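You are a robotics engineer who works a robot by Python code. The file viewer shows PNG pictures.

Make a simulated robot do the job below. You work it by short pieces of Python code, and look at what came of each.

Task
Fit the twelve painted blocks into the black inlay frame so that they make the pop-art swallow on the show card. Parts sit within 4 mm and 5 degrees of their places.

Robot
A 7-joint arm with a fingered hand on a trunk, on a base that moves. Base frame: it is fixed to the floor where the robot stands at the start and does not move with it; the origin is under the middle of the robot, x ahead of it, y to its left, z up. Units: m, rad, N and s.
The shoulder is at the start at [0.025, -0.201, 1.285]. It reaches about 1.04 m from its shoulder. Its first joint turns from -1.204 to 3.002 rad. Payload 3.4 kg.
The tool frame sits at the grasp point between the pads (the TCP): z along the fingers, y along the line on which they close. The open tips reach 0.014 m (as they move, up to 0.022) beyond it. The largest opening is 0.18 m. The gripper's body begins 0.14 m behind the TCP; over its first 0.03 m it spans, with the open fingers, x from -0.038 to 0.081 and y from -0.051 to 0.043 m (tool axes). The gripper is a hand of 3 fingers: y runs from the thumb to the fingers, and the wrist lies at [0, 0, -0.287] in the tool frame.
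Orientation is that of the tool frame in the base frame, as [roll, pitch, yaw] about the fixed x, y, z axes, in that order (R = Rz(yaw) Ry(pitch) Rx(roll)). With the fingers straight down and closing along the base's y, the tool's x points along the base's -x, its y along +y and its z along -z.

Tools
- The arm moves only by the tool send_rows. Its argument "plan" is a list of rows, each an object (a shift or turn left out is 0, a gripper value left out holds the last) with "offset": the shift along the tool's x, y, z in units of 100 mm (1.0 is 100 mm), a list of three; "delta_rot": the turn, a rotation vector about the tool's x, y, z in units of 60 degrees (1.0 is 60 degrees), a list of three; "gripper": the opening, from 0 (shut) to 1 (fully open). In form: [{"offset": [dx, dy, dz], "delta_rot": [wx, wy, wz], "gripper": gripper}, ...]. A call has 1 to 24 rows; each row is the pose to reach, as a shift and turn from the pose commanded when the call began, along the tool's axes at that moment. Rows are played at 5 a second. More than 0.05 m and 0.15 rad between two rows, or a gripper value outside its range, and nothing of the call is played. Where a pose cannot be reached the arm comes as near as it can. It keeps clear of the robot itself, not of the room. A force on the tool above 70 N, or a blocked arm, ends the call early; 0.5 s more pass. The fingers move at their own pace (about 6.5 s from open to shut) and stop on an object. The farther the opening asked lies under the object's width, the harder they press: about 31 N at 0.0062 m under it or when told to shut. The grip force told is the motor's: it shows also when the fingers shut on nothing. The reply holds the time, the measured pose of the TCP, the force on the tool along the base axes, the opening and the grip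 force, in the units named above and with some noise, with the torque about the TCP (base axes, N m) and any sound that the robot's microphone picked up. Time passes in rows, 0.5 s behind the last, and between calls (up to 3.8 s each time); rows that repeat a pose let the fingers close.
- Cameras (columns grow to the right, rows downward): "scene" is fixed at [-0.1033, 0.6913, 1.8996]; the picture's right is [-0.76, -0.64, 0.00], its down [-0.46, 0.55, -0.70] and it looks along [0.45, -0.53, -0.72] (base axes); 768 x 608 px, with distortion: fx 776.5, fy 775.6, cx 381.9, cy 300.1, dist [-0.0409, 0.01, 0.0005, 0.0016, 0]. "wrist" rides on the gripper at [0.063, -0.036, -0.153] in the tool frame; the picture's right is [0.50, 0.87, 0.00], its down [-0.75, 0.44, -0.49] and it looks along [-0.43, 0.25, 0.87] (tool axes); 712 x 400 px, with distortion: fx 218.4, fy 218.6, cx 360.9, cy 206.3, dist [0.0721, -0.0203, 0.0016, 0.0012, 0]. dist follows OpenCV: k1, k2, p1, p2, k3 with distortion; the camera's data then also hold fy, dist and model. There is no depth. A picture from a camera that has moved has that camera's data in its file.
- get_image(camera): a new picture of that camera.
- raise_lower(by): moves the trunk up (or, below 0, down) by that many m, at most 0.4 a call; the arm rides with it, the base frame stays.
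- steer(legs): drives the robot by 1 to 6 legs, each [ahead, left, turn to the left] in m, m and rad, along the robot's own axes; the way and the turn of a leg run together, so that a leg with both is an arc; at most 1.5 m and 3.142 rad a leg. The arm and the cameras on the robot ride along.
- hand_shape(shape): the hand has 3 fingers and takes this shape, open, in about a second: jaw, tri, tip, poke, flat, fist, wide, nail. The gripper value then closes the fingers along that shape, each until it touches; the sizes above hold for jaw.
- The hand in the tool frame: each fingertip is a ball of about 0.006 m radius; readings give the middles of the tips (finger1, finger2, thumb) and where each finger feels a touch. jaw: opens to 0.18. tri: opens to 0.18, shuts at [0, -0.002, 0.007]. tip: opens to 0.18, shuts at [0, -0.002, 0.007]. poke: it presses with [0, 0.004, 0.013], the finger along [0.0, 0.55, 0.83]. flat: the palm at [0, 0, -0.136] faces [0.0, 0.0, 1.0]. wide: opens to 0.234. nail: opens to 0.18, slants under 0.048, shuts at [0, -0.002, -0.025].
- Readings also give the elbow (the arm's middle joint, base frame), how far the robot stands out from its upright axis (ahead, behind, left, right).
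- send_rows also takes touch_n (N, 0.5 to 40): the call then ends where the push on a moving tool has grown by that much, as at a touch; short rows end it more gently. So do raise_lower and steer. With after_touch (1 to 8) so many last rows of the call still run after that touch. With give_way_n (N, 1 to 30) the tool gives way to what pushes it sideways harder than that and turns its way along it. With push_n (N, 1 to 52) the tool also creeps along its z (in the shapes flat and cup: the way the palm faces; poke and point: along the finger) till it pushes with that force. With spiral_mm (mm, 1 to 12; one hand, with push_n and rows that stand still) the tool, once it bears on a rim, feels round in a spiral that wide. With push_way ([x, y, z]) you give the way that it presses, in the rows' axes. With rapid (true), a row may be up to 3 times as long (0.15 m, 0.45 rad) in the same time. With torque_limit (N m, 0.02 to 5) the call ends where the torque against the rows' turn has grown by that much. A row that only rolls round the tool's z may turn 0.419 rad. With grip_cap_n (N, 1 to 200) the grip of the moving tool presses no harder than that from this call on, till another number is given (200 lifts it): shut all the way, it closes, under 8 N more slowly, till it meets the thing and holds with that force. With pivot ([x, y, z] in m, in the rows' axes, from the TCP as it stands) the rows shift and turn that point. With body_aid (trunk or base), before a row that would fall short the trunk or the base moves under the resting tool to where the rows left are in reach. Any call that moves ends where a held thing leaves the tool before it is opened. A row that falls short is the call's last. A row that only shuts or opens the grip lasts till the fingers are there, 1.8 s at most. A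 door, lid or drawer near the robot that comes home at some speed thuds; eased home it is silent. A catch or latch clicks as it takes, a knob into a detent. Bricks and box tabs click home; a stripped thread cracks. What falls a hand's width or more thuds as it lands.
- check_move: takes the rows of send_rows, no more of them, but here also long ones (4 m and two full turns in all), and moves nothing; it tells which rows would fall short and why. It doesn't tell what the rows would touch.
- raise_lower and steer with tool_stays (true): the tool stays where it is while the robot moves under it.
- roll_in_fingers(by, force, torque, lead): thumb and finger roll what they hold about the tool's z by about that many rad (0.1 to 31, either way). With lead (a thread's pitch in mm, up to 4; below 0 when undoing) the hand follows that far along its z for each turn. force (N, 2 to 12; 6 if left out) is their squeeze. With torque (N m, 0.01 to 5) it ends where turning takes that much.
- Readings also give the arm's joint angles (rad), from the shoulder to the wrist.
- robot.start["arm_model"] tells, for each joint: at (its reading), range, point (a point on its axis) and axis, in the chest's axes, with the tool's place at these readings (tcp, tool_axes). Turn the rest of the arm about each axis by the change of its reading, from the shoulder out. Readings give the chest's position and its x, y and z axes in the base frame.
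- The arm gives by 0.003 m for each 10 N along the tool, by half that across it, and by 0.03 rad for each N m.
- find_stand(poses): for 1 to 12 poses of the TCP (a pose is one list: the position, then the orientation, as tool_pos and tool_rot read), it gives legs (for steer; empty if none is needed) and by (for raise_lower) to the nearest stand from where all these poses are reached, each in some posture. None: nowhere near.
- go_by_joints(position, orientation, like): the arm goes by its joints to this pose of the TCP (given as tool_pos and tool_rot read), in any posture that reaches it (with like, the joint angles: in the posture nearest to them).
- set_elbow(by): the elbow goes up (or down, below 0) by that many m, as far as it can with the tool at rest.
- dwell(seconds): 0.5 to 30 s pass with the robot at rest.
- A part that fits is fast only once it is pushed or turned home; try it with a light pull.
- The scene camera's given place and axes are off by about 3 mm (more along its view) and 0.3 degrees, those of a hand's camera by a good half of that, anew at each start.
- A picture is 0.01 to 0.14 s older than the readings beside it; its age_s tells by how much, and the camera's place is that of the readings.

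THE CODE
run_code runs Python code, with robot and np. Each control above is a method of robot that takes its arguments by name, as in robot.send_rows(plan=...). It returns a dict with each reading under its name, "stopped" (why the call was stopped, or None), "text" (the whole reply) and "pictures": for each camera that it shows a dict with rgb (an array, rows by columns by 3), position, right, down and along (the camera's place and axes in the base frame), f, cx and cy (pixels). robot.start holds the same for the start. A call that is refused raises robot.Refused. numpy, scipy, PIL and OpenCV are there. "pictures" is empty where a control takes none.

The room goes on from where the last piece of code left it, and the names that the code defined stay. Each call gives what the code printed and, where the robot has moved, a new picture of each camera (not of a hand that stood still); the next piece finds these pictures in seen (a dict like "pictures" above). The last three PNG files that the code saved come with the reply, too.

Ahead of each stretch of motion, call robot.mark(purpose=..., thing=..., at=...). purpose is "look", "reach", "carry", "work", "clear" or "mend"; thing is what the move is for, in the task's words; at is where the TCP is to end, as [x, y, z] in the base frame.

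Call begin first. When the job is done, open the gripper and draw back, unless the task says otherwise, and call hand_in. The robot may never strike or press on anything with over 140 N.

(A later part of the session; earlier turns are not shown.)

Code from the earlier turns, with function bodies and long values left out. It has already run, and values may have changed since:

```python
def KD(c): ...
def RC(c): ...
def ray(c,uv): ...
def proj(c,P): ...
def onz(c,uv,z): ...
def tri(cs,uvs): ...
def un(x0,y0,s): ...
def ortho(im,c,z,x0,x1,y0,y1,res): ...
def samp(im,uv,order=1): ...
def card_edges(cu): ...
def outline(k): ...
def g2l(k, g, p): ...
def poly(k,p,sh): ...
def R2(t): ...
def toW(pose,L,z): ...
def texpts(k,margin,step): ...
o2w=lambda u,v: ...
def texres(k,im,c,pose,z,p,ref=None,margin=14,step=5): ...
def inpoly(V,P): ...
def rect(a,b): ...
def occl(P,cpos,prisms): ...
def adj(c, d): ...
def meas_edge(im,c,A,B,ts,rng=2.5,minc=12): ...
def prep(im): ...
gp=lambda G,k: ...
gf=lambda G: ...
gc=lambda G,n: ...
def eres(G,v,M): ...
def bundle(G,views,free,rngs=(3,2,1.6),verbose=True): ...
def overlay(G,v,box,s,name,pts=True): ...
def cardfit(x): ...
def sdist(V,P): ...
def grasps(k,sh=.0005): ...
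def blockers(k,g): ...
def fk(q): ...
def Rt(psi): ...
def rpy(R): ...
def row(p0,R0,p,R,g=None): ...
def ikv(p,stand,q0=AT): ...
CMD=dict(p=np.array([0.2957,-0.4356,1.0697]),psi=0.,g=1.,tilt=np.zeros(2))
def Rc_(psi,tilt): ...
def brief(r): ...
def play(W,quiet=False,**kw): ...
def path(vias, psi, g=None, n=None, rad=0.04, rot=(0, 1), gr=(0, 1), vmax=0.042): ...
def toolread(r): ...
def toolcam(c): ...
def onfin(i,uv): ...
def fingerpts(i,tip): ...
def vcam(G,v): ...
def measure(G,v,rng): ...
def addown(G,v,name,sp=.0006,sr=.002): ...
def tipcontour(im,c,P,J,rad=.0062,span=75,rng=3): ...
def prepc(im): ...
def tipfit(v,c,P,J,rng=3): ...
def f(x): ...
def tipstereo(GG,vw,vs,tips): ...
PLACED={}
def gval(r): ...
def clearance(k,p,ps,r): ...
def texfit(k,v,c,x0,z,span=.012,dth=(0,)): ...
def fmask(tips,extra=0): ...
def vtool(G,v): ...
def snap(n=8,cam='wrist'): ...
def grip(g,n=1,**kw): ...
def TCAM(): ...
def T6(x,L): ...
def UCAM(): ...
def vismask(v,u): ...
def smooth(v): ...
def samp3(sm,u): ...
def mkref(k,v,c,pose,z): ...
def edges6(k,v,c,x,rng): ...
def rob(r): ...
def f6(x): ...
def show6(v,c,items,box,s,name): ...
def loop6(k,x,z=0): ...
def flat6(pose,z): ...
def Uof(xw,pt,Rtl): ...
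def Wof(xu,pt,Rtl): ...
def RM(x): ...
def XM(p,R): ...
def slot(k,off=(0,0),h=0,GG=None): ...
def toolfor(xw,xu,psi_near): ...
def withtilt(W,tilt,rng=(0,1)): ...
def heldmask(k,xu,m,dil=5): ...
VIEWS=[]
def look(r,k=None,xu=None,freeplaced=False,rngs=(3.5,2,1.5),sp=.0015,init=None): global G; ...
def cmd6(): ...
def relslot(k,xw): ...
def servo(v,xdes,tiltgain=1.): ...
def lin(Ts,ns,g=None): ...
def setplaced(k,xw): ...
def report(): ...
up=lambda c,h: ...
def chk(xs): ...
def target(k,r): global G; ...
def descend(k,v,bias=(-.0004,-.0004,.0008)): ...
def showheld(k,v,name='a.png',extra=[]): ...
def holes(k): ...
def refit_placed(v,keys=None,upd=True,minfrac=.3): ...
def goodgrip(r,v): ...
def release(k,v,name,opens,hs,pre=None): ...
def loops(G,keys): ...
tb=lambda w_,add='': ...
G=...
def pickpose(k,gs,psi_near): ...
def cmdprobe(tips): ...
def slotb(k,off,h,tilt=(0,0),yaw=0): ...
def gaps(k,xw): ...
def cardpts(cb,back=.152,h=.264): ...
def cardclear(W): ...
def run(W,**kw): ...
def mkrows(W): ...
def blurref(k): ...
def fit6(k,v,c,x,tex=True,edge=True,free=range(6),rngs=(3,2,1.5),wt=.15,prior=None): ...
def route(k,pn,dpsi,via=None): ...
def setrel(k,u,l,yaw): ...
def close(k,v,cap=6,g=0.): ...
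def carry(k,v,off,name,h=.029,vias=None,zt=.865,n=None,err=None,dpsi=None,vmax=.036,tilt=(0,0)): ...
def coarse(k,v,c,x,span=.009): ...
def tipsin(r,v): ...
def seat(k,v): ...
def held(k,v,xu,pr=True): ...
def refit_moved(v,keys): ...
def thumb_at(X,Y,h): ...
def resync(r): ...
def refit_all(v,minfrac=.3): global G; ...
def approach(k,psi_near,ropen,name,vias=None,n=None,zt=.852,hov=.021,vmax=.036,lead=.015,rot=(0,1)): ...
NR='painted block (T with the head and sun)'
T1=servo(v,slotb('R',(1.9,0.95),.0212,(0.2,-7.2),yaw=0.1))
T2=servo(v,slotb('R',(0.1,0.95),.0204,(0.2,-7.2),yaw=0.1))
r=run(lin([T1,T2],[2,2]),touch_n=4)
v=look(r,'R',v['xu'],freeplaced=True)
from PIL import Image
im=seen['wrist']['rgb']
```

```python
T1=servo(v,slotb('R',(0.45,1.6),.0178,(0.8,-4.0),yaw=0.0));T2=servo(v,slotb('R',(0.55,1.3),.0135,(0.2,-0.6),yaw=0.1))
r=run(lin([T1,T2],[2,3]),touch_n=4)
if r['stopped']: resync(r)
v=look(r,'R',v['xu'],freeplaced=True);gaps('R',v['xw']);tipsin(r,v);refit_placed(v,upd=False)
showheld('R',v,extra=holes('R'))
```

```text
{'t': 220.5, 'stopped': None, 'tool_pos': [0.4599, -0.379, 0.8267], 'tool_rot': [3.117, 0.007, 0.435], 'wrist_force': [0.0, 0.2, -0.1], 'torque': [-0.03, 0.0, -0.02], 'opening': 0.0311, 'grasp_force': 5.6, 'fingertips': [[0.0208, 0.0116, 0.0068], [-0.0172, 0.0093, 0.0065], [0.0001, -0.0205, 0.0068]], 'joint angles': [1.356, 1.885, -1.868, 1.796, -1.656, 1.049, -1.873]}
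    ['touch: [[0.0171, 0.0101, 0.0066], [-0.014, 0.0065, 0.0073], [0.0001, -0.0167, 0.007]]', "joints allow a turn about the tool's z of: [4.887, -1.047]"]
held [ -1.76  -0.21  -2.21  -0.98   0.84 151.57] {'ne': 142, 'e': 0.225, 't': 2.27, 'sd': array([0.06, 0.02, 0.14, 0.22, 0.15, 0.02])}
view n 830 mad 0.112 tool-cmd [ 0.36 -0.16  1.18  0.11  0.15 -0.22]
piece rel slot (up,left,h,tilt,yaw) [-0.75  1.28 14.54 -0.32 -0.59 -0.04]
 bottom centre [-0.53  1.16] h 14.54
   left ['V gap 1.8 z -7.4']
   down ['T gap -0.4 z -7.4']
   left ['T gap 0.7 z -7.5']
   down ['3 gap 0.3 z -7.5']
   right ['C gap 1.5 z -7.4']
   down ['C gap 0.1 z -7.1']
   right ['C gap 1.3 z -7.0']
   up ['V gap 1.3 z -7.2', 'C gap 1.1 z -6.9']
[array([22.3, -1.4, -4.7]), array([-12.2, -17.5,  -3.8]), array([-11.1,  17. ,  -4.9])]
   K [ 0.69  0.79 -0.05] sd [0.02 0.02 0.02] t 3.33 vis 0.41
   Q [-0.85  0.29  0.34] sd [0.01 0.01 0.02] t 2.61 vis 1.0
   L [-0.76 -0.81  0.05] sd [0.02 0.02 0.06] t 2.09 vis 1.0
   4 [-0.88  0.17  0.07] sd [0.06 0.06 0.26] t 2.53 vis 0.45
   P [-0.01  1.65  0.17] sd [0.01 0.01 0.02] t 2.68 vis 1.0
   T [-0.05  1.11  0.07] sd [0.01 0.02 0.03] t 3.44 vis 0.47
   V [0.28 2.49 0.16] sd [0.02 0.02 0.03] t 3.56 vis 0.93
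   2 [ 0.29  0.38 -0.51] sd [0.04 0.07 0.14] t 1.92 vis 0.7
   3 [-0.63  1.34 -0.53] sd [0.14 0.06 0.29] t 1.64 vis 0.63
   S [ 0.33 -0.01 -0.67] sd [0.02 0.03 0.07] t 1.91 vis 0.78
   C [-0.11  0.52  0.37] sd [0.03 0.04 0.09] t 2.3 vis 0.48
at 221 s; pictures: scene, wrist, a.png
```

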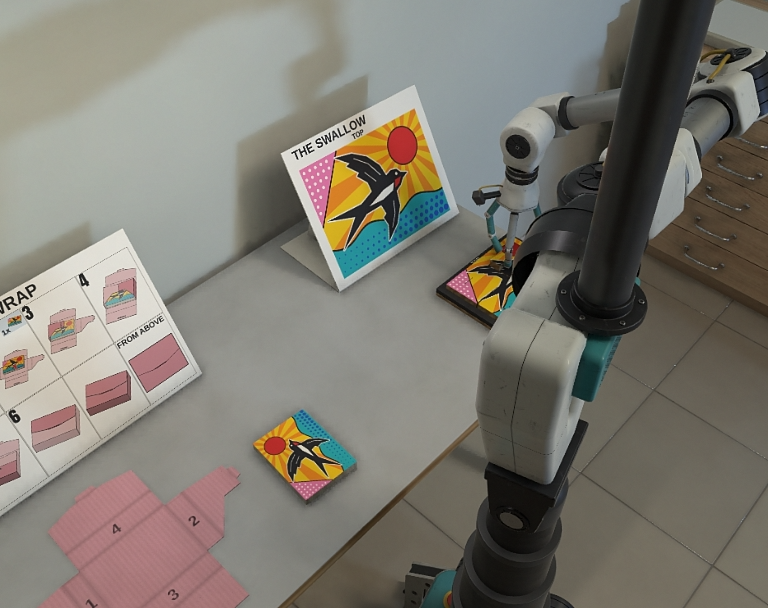

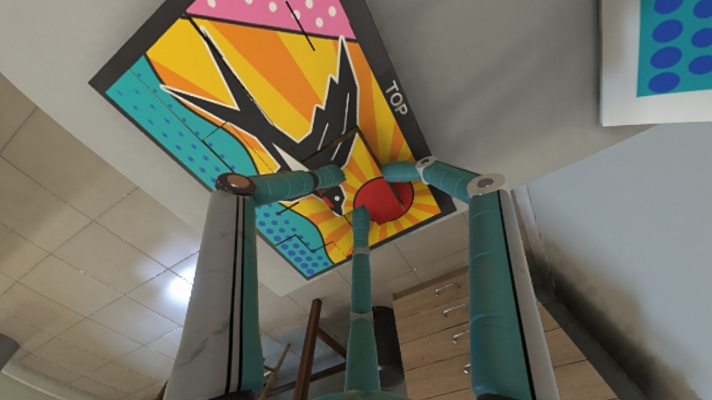

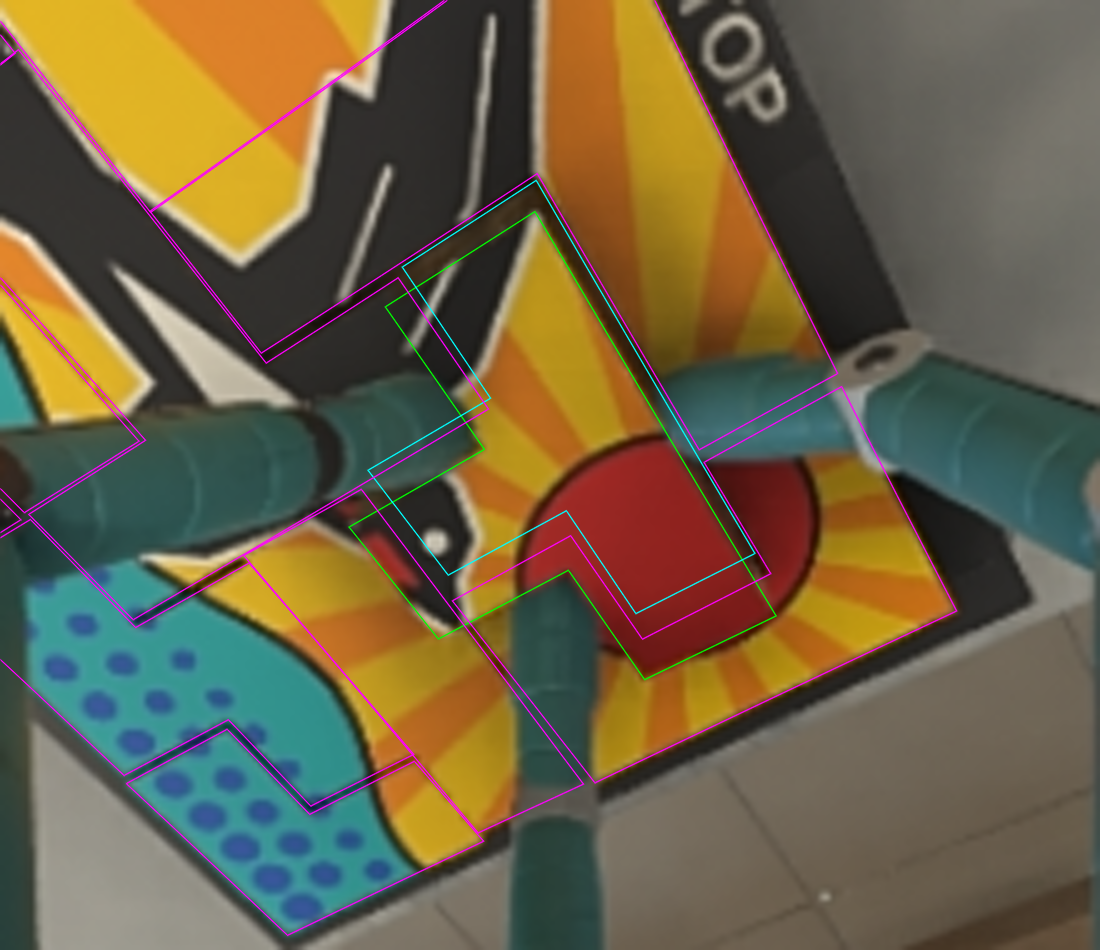

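```python
refit_placed(v,['T','C'],True)
pre=servo(v,slotb('R',(-0.1,1.1),.0127,(-0.1,-0.2),yaw=0.0))
r,v=release('R',v,NR,[.038,.047],[0,0,.005,.014],pre=pre)
print(r['text'][-300:])
seat('R',v)
overlay(G,v,(80,0,480,300),3,'a.png',False)
```

```text
T [-0.05  1.11  0.07] sd [0.01 0.02 0.03] t 3.44 vis 0.47
   C [-0.11  0.52  0.37] sd [0.03 0.04 0.09] t 2.3 vis 0.48
{'t': 222.7, 'stopped': None, 'tool_pos': [0.462, -0.3787, 0.8385], 'tool_rot': [3.117, 0.009, 0.437], 'wrist_force': [0.4, 0.1, -0.1], 'torque': [-0.01, 0.02, -0.02], 'opening': 0.0484, 'grasp_force': 0.2, 'fingertips': [[0.0269, 0.0148, 0.0069], [-0.026, 0.0154, 0.0073], [0.0001, -0.0308, 0.0069]], 'joint angles': [1.353, 1.897, -1.836, 1.808, -1.653, 1.079, -1.876]}
    ["joints allow a turn about the tool's z of: [4.887, -1.047]"]
view n 1058 mad 0.121 tool-cmd [ 0.85  0.7   0.48 -0.16 -0.22 -0.2 ]
   K [ 0.63  0.81 -0.06] sd [0.01 0.01 0.02] t 3.13 vis 0.52
   Q [-0.93  0.39  0.28] sd [0.01 0.01 0.02] t 2.6 vis 1.0
   L [-0.75 -0.76  0.05] sd [0.02 0.02 0.06] t 2.22 vis 1.0
   4 [-0.91  0.21  0.06] sd [0.07 0.07 0.36] t 2.18 vis 0.32
   P [-0.08  1.7   0.17] sd [0.01 0.01 0.02] t 2.56 vis 1.0
   T [-0.19  1.13  0.  ] sd [0.01 0.02 0.02] t 3.35 vis 0.46
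   V [0.16 2.43 0.04] sd [0.02 0.02 0.03] t 2.85 vis 0.93
   2 [ 0.24  0.48 -0.45] sd [0.04 0.07 0.15] t 1.88 vis 0.67
   3 [-0.73  1.32 -0.56] sd [0.06 0.04 0.12] t 2.28 vis 0.87
   S [ 0.27  0.01 -0.6 ] sd [0.02 0.02 0.06] t 2.03 vis 0.88
   C [-0.08  0.42  0.29] sd [0.02 0.02 0.04] t 2.77 vis 0.75
   R [ 0.61  0.45 -0.22] sd [0.01 0.01 0.02] t 2.51 vis 1.0
n about the tool's z of: [4.887, -1.047]
trunk travel left (down, up): [-0.392, 0.15]
robot x, y, heading: [0.1066, 0.1431, 0.202]
stands out: [0.321, 0.285, 0.269, 0.683]
chest position: [0.1136, 0.1376, 1.2863]
chest axes: [[0.9796, 0.2, -0.0178], [-0.2, 0.9798, 0.0066], [0.0188, -0.0029, 0.9998]]
R 6dof [ 0.5   0.32 -0.34 -0.19 -0.22 -0.19] 2.48 0.326
at 223 s; pictures: scene, wrist, a.png
```

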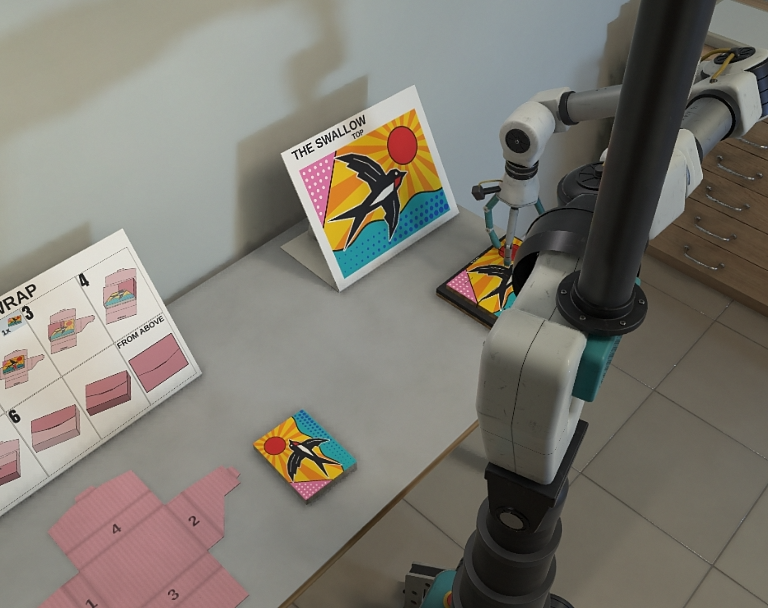

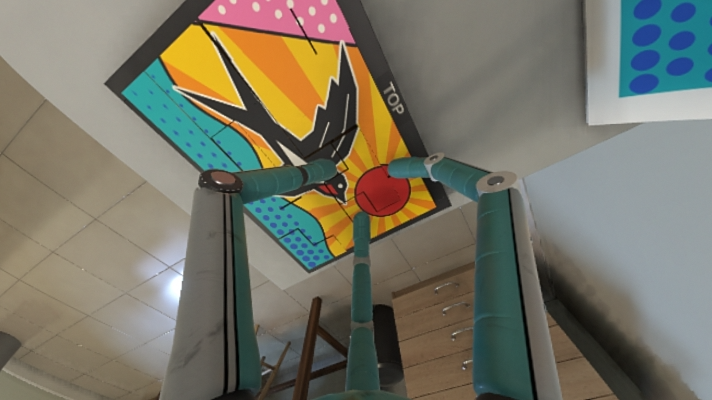

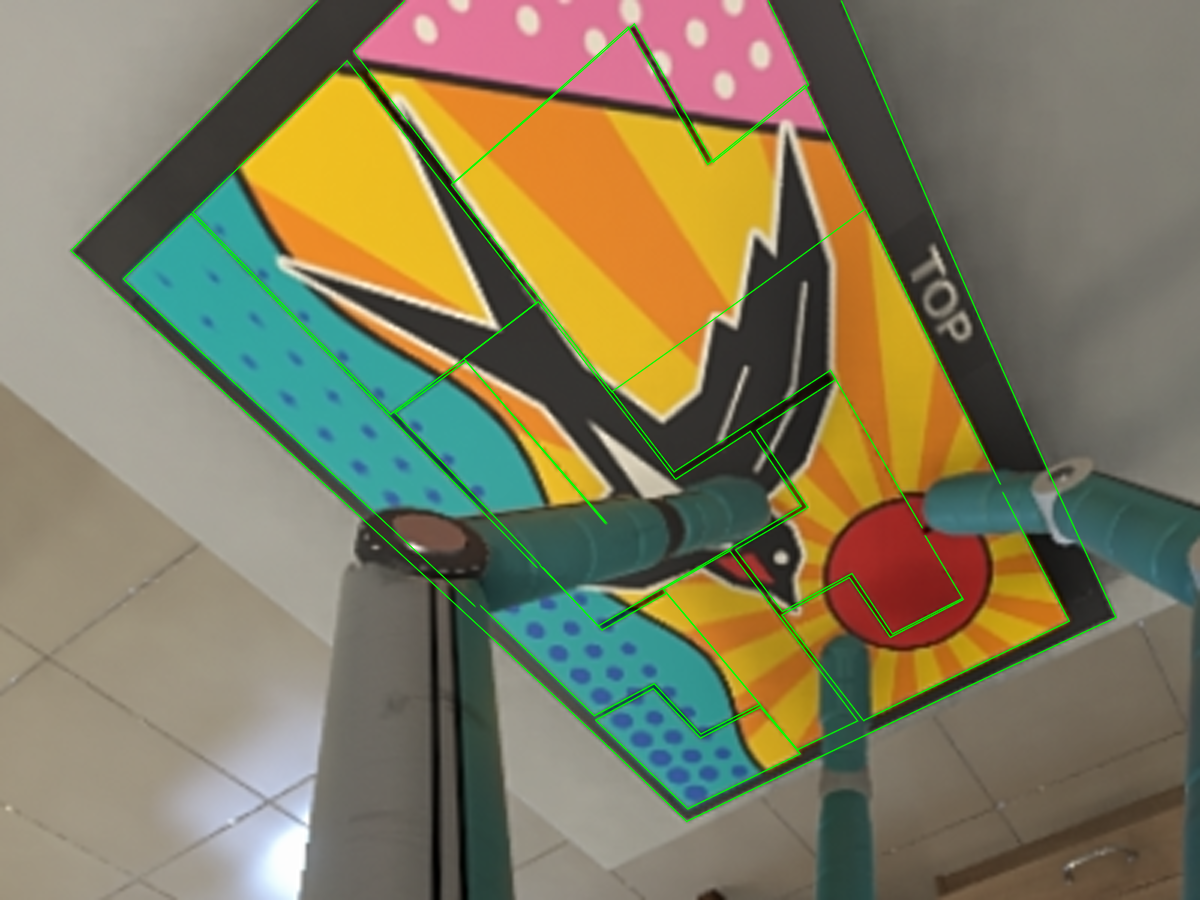

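```python
goal=np.array([.385,-.375,.96])
robot.mark(purpose='clear',thing='finished swallow in the inlay frame',at=goal.tolist())
W=withtilt(path([np.r_[CMD['p'][:2],.89],goal],CMD['psi'],1.0,rad=.04),[0,0])
print(len(W))
r=run(W)
v=look(r,freeplaced=True);refit_placed(v,upd=False)
for k in PLACED:
    try: seat(k,v)
    except Exception as e: print(k,e)
print('frame',gf(G),np.degrees(gf(G)[2]))
overlay(G,v,(200,0,520,240),4,'a.png',False)
```

```text
21
{'t': 227.3, 'stopped': None, 'tool_pos': [0.3863, -0.3732, 0.9592], 'tool_rot': [-3.137, 0.006, 0.435], 'wrist_force': [-1.0, 0.5, -0.2], 'torque': [-0.04, -0.02, -0.01], 'opening': 0.1801, 'grasp_force': 0.1, 'fingertips': [[0.0843, 0.0477, 0.007], [-0.0831, 0.0487, 0.0081], [0.0, -0.0964, 0.0078]], 'joint angles': [1.396, 2.211, -1.592, 2.035, -1.552, 1.367, -1.986]}
    ["joints allow a turn about the tool's z of: [4.887, -0.873]"]
view n 759 mad 0.125 tool-cmd [ 0.1   0.42  0.54 -0.08  0.19 -0.17]
   K hidden 0.13
   Q [-0.92  0.44  0.37] sd [0.01 0.01 0.03] t 2.7 vis 1.0
   L [-0.66 -0.71  0.14] sd [0.02 0.03 0.07] t 3.02 vis 1.0
   4 [-0.69  0.28 -0.16] sd [0.06 0.03 0.09] t 6.23 vis 1.0
   P [-0.02  1.71  0.12] sd [0.01 0.01 0.03] t 2.29 vis 0.98
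   T [-0.16  1.22 -0.03] sd [0.01 0.01 0.02] t 4.17 vis 1.0
   V [ 0.2   2.43 -0.12] sd [0.01 0.01 0.02] t 3.77 vis 1.0
   2 [ 0.28  0.56 -0.37] sd [0.02 0.02 0.05] t 2.63 vis 1.0
   3 [-0.82  1.38 -0.61] sd [0.05 0.04 0.1 ] t 3.06 vis 1.0
   S [ 0.29  0.06 -0.61] sd [0.02 0.03 0.06] t 2.59 vis 1.0
   C [-0.02  0.43  0.24] sd [0.02 0.02 0.04] t 2.8 vis 1.0
   R [ 0.71  0.43 -0.25] sd [0.01 0.01 0.03] t 3.33 vis 1.0
K 6dof [ -3.1  -18.83  18.39 -64.76  42.44 -36.69] 5.58 3.107
Q 6dof [-0.94  0.48 -0.24 -0.73 -0.33  0.4 ] 2.66 0.227
L 6dof [-0.87 -1.18 -1.29  0.96 -0.34  0.07] 2.91 0.242
4 6dof [-1.06  0.28 -0.74  0.49 -2.54  0.01] 6.23 0.157
P 6dof [ 0.39  1.98 -2.03 -1.63 -0.54 -0.15] 1.97 0.185
T 6dof [-0.17  1.11 -1.22 -0.98  0.66 -0.04] 4.11 0.384
V 6dof [ 0.33  2.34 -1.   -0.19 -0.42 -0.16] 3.7 0.267
2 6dof [ 0.25  0.55 -0.8  -2.47 -2.97 -0.16] 2.59 0.278
3 6dof [-0.72  0.7  -2.27  0.43  2.86 -0.64] 2.91 0.27
S 6dof [ 0.19 -0.11 -0.89  0.86 -0.42 -0.6 ] 2.51 0.157
C 6dof [ 0.22 -0.14 -1.69  0.8  -0.67  0.42] 2.69 0.282
R 6dof [ 0.89  0.12 -1.66  0.81 -2.27  0.19] 3.21 0.27
frame [ 0.4326 -0.3384 -0.0609] -3.4891523444080295
at 227 s; pictures: scene, wrist, a.png
```

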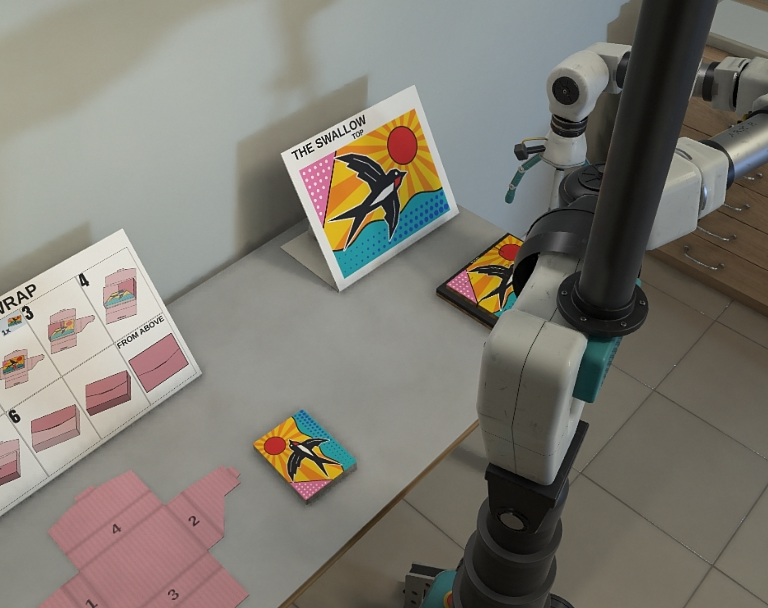

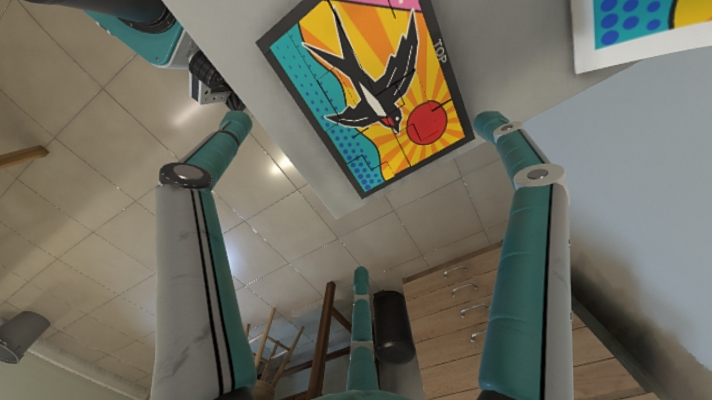

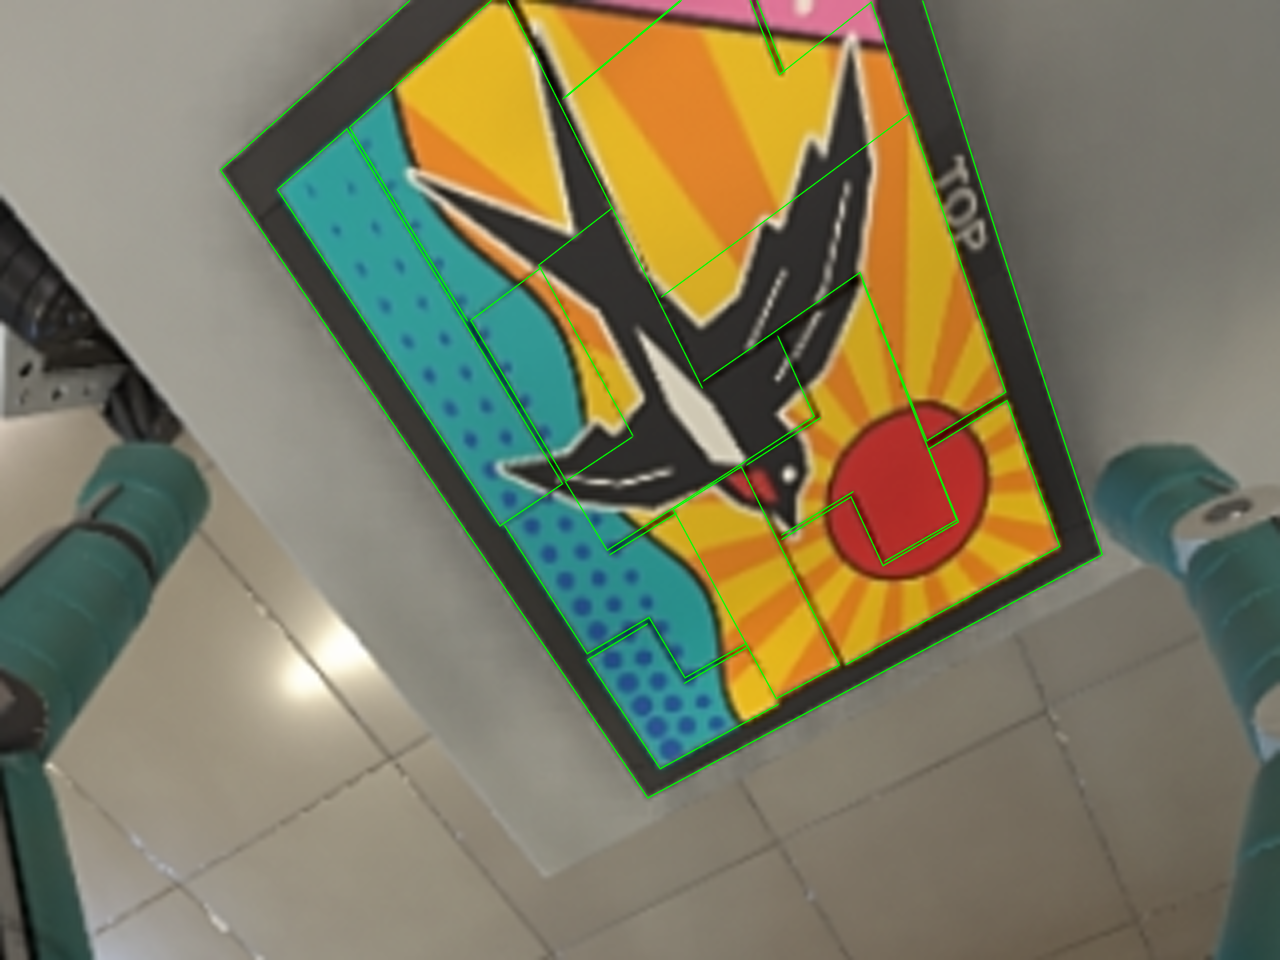

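```python
vv=VIEWS[-2]
for k in PLACED: seat(k,vv)
s=robot.get_image(camera='scene')['pictures']['scene']['rgb']
a=Image.fromarray(s).crop((270,80,540,340)).resize((1080,1040),Image.BICUBIC);a.save('a.png')
Image.fromarray(np.asarray(v['rgb']).clip(0,255).astype(np.uint8)).crop((240,0,500,220)).resize((1040,880),Image.BICUBIC).rotate(65,Image.BICUBIC,expand=True).save('b.png')
```

```text
K 6dof [ 0.51  1.   -0.77 -0.2   0.22 -0.02] 2.95 0.317
Q 6dof [-1.12  0.48 -0.36 -0.22  0.19  0.35] 2.56 0.17
L 6dof [-1.42 -1.38 -0.99  0.16  0.18 -0.06] 2.12 0.222
4 6dof [ 2.43 -0.04  4.46 -3.05 -1.29  2.42] 2.05 0.131
P 6dof [-0.09  1.76 -0.49 -0.3   0.4   0.18] 2.51 0.196
T 6dof [-0.35  1.05 -0.34 -0.22  0.2   0.03] 3.27 0.296
V 6dof [ 0.1   2.38 -0.53 -0.17  0.48  0.01] 2.8 0.145
2 6dof [-1.21  0.54 -2.46  0.13  1.92 -0.47] 1.97 0.408
3 6dof [-1.08  0.83 -1.    0.13  0.95 -0.57] 2.24 0.279
S 6dof [ 0.14 -0.07 -0.2   0.08  0.13 -0.63] 2.02 0.147
C 6dof [-0.15  0.18 -0.38  0.1  -0.35  0.43] 2.76 0.168
R 6dof [ 0.5   0.32 -0.34 -0.19 -0.22 -0.19] 2.48 0.328
at 227 s; pictures: a.png, b.png
```

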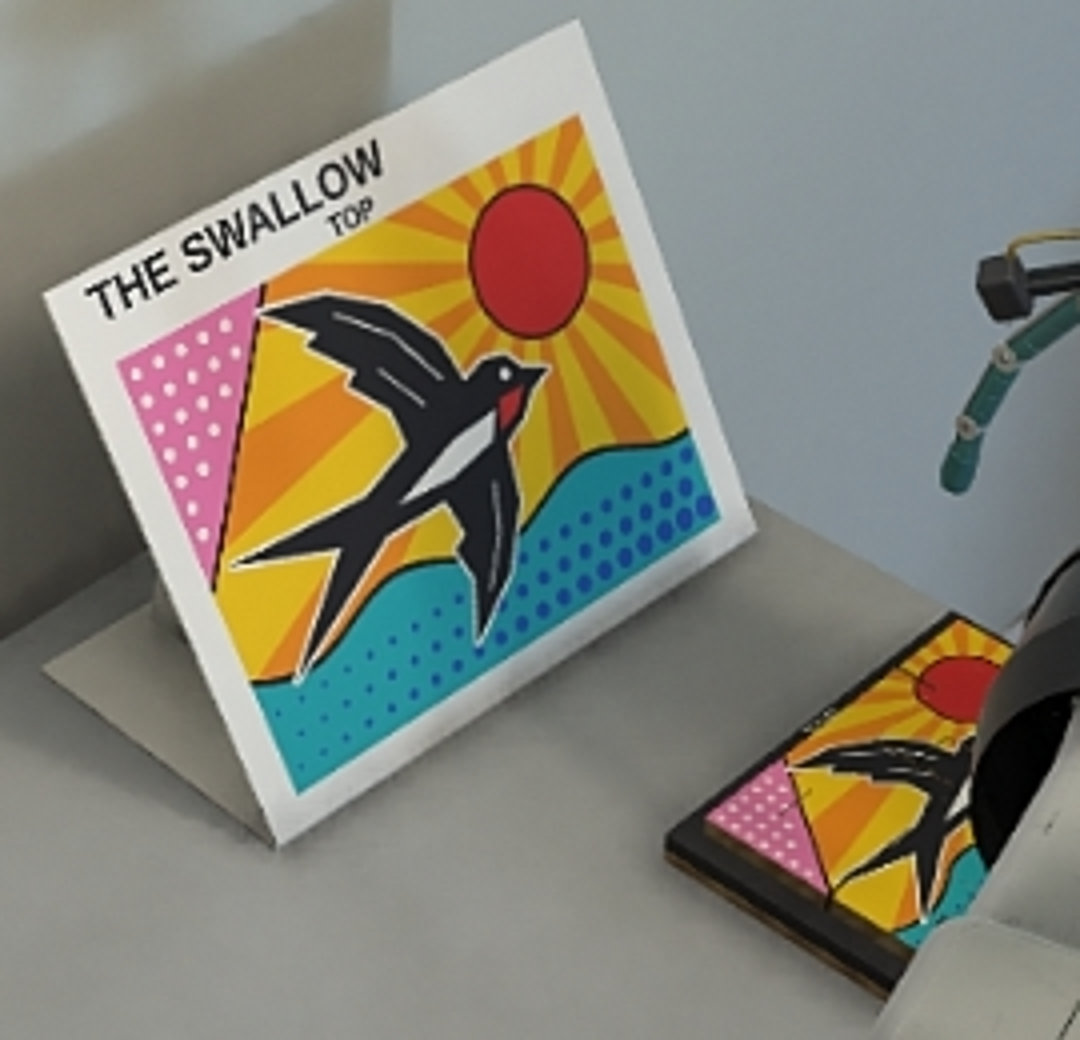

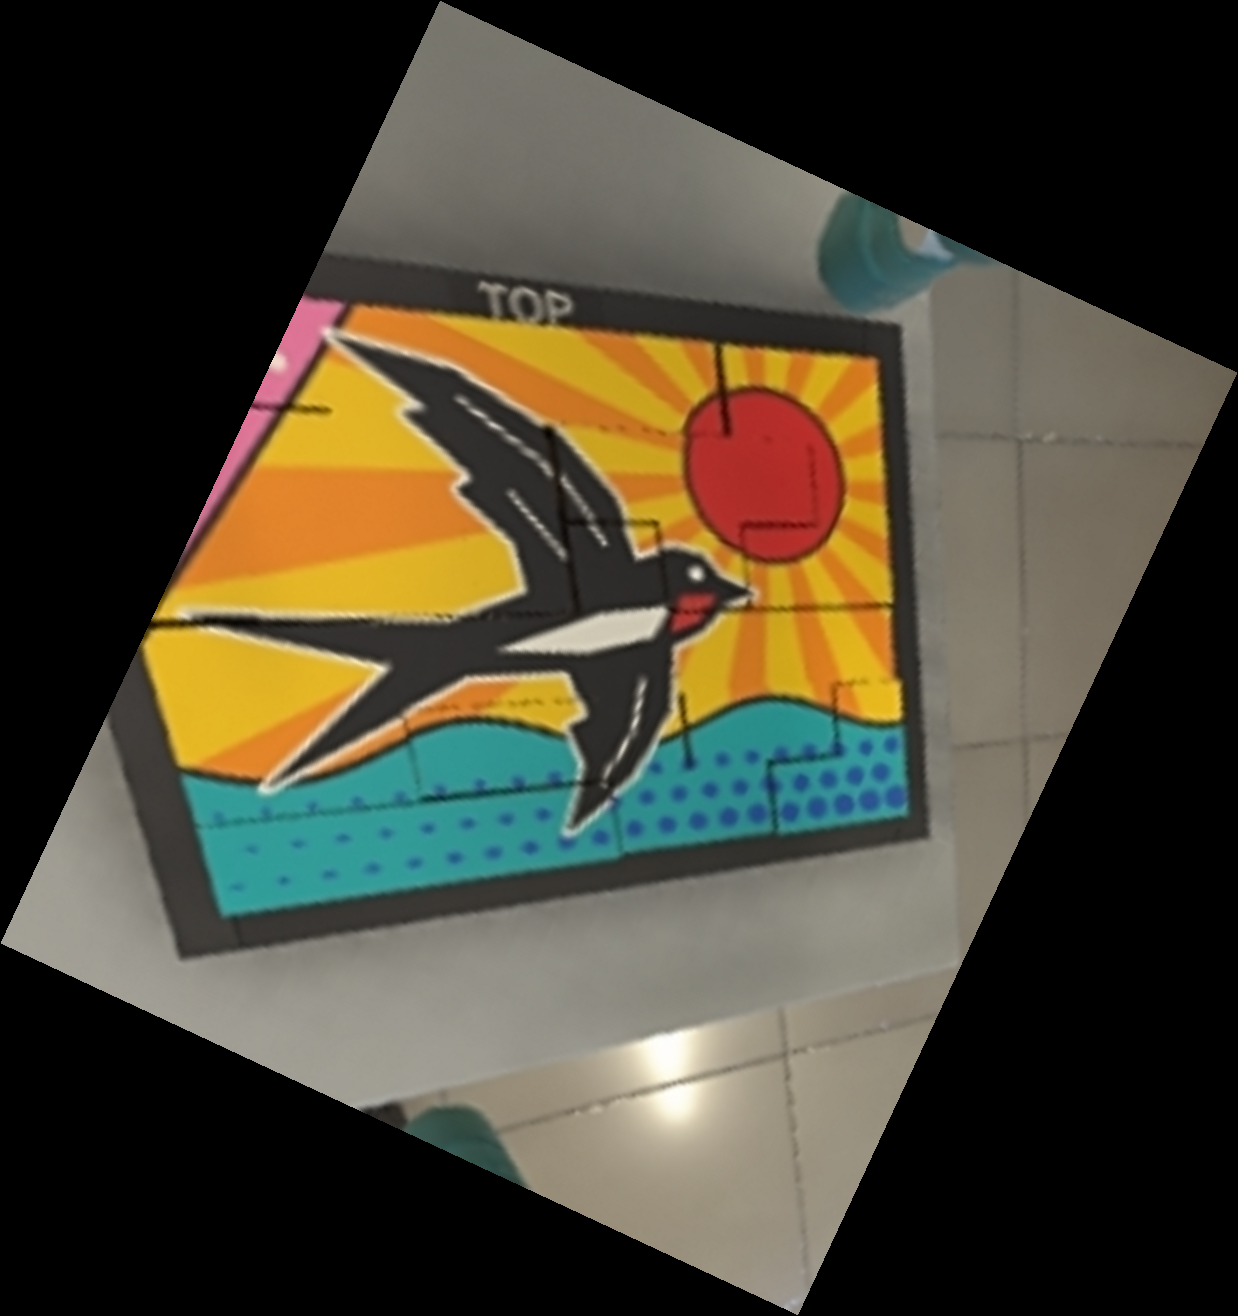

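Request:
hand_in()

```text
Handed in.
```

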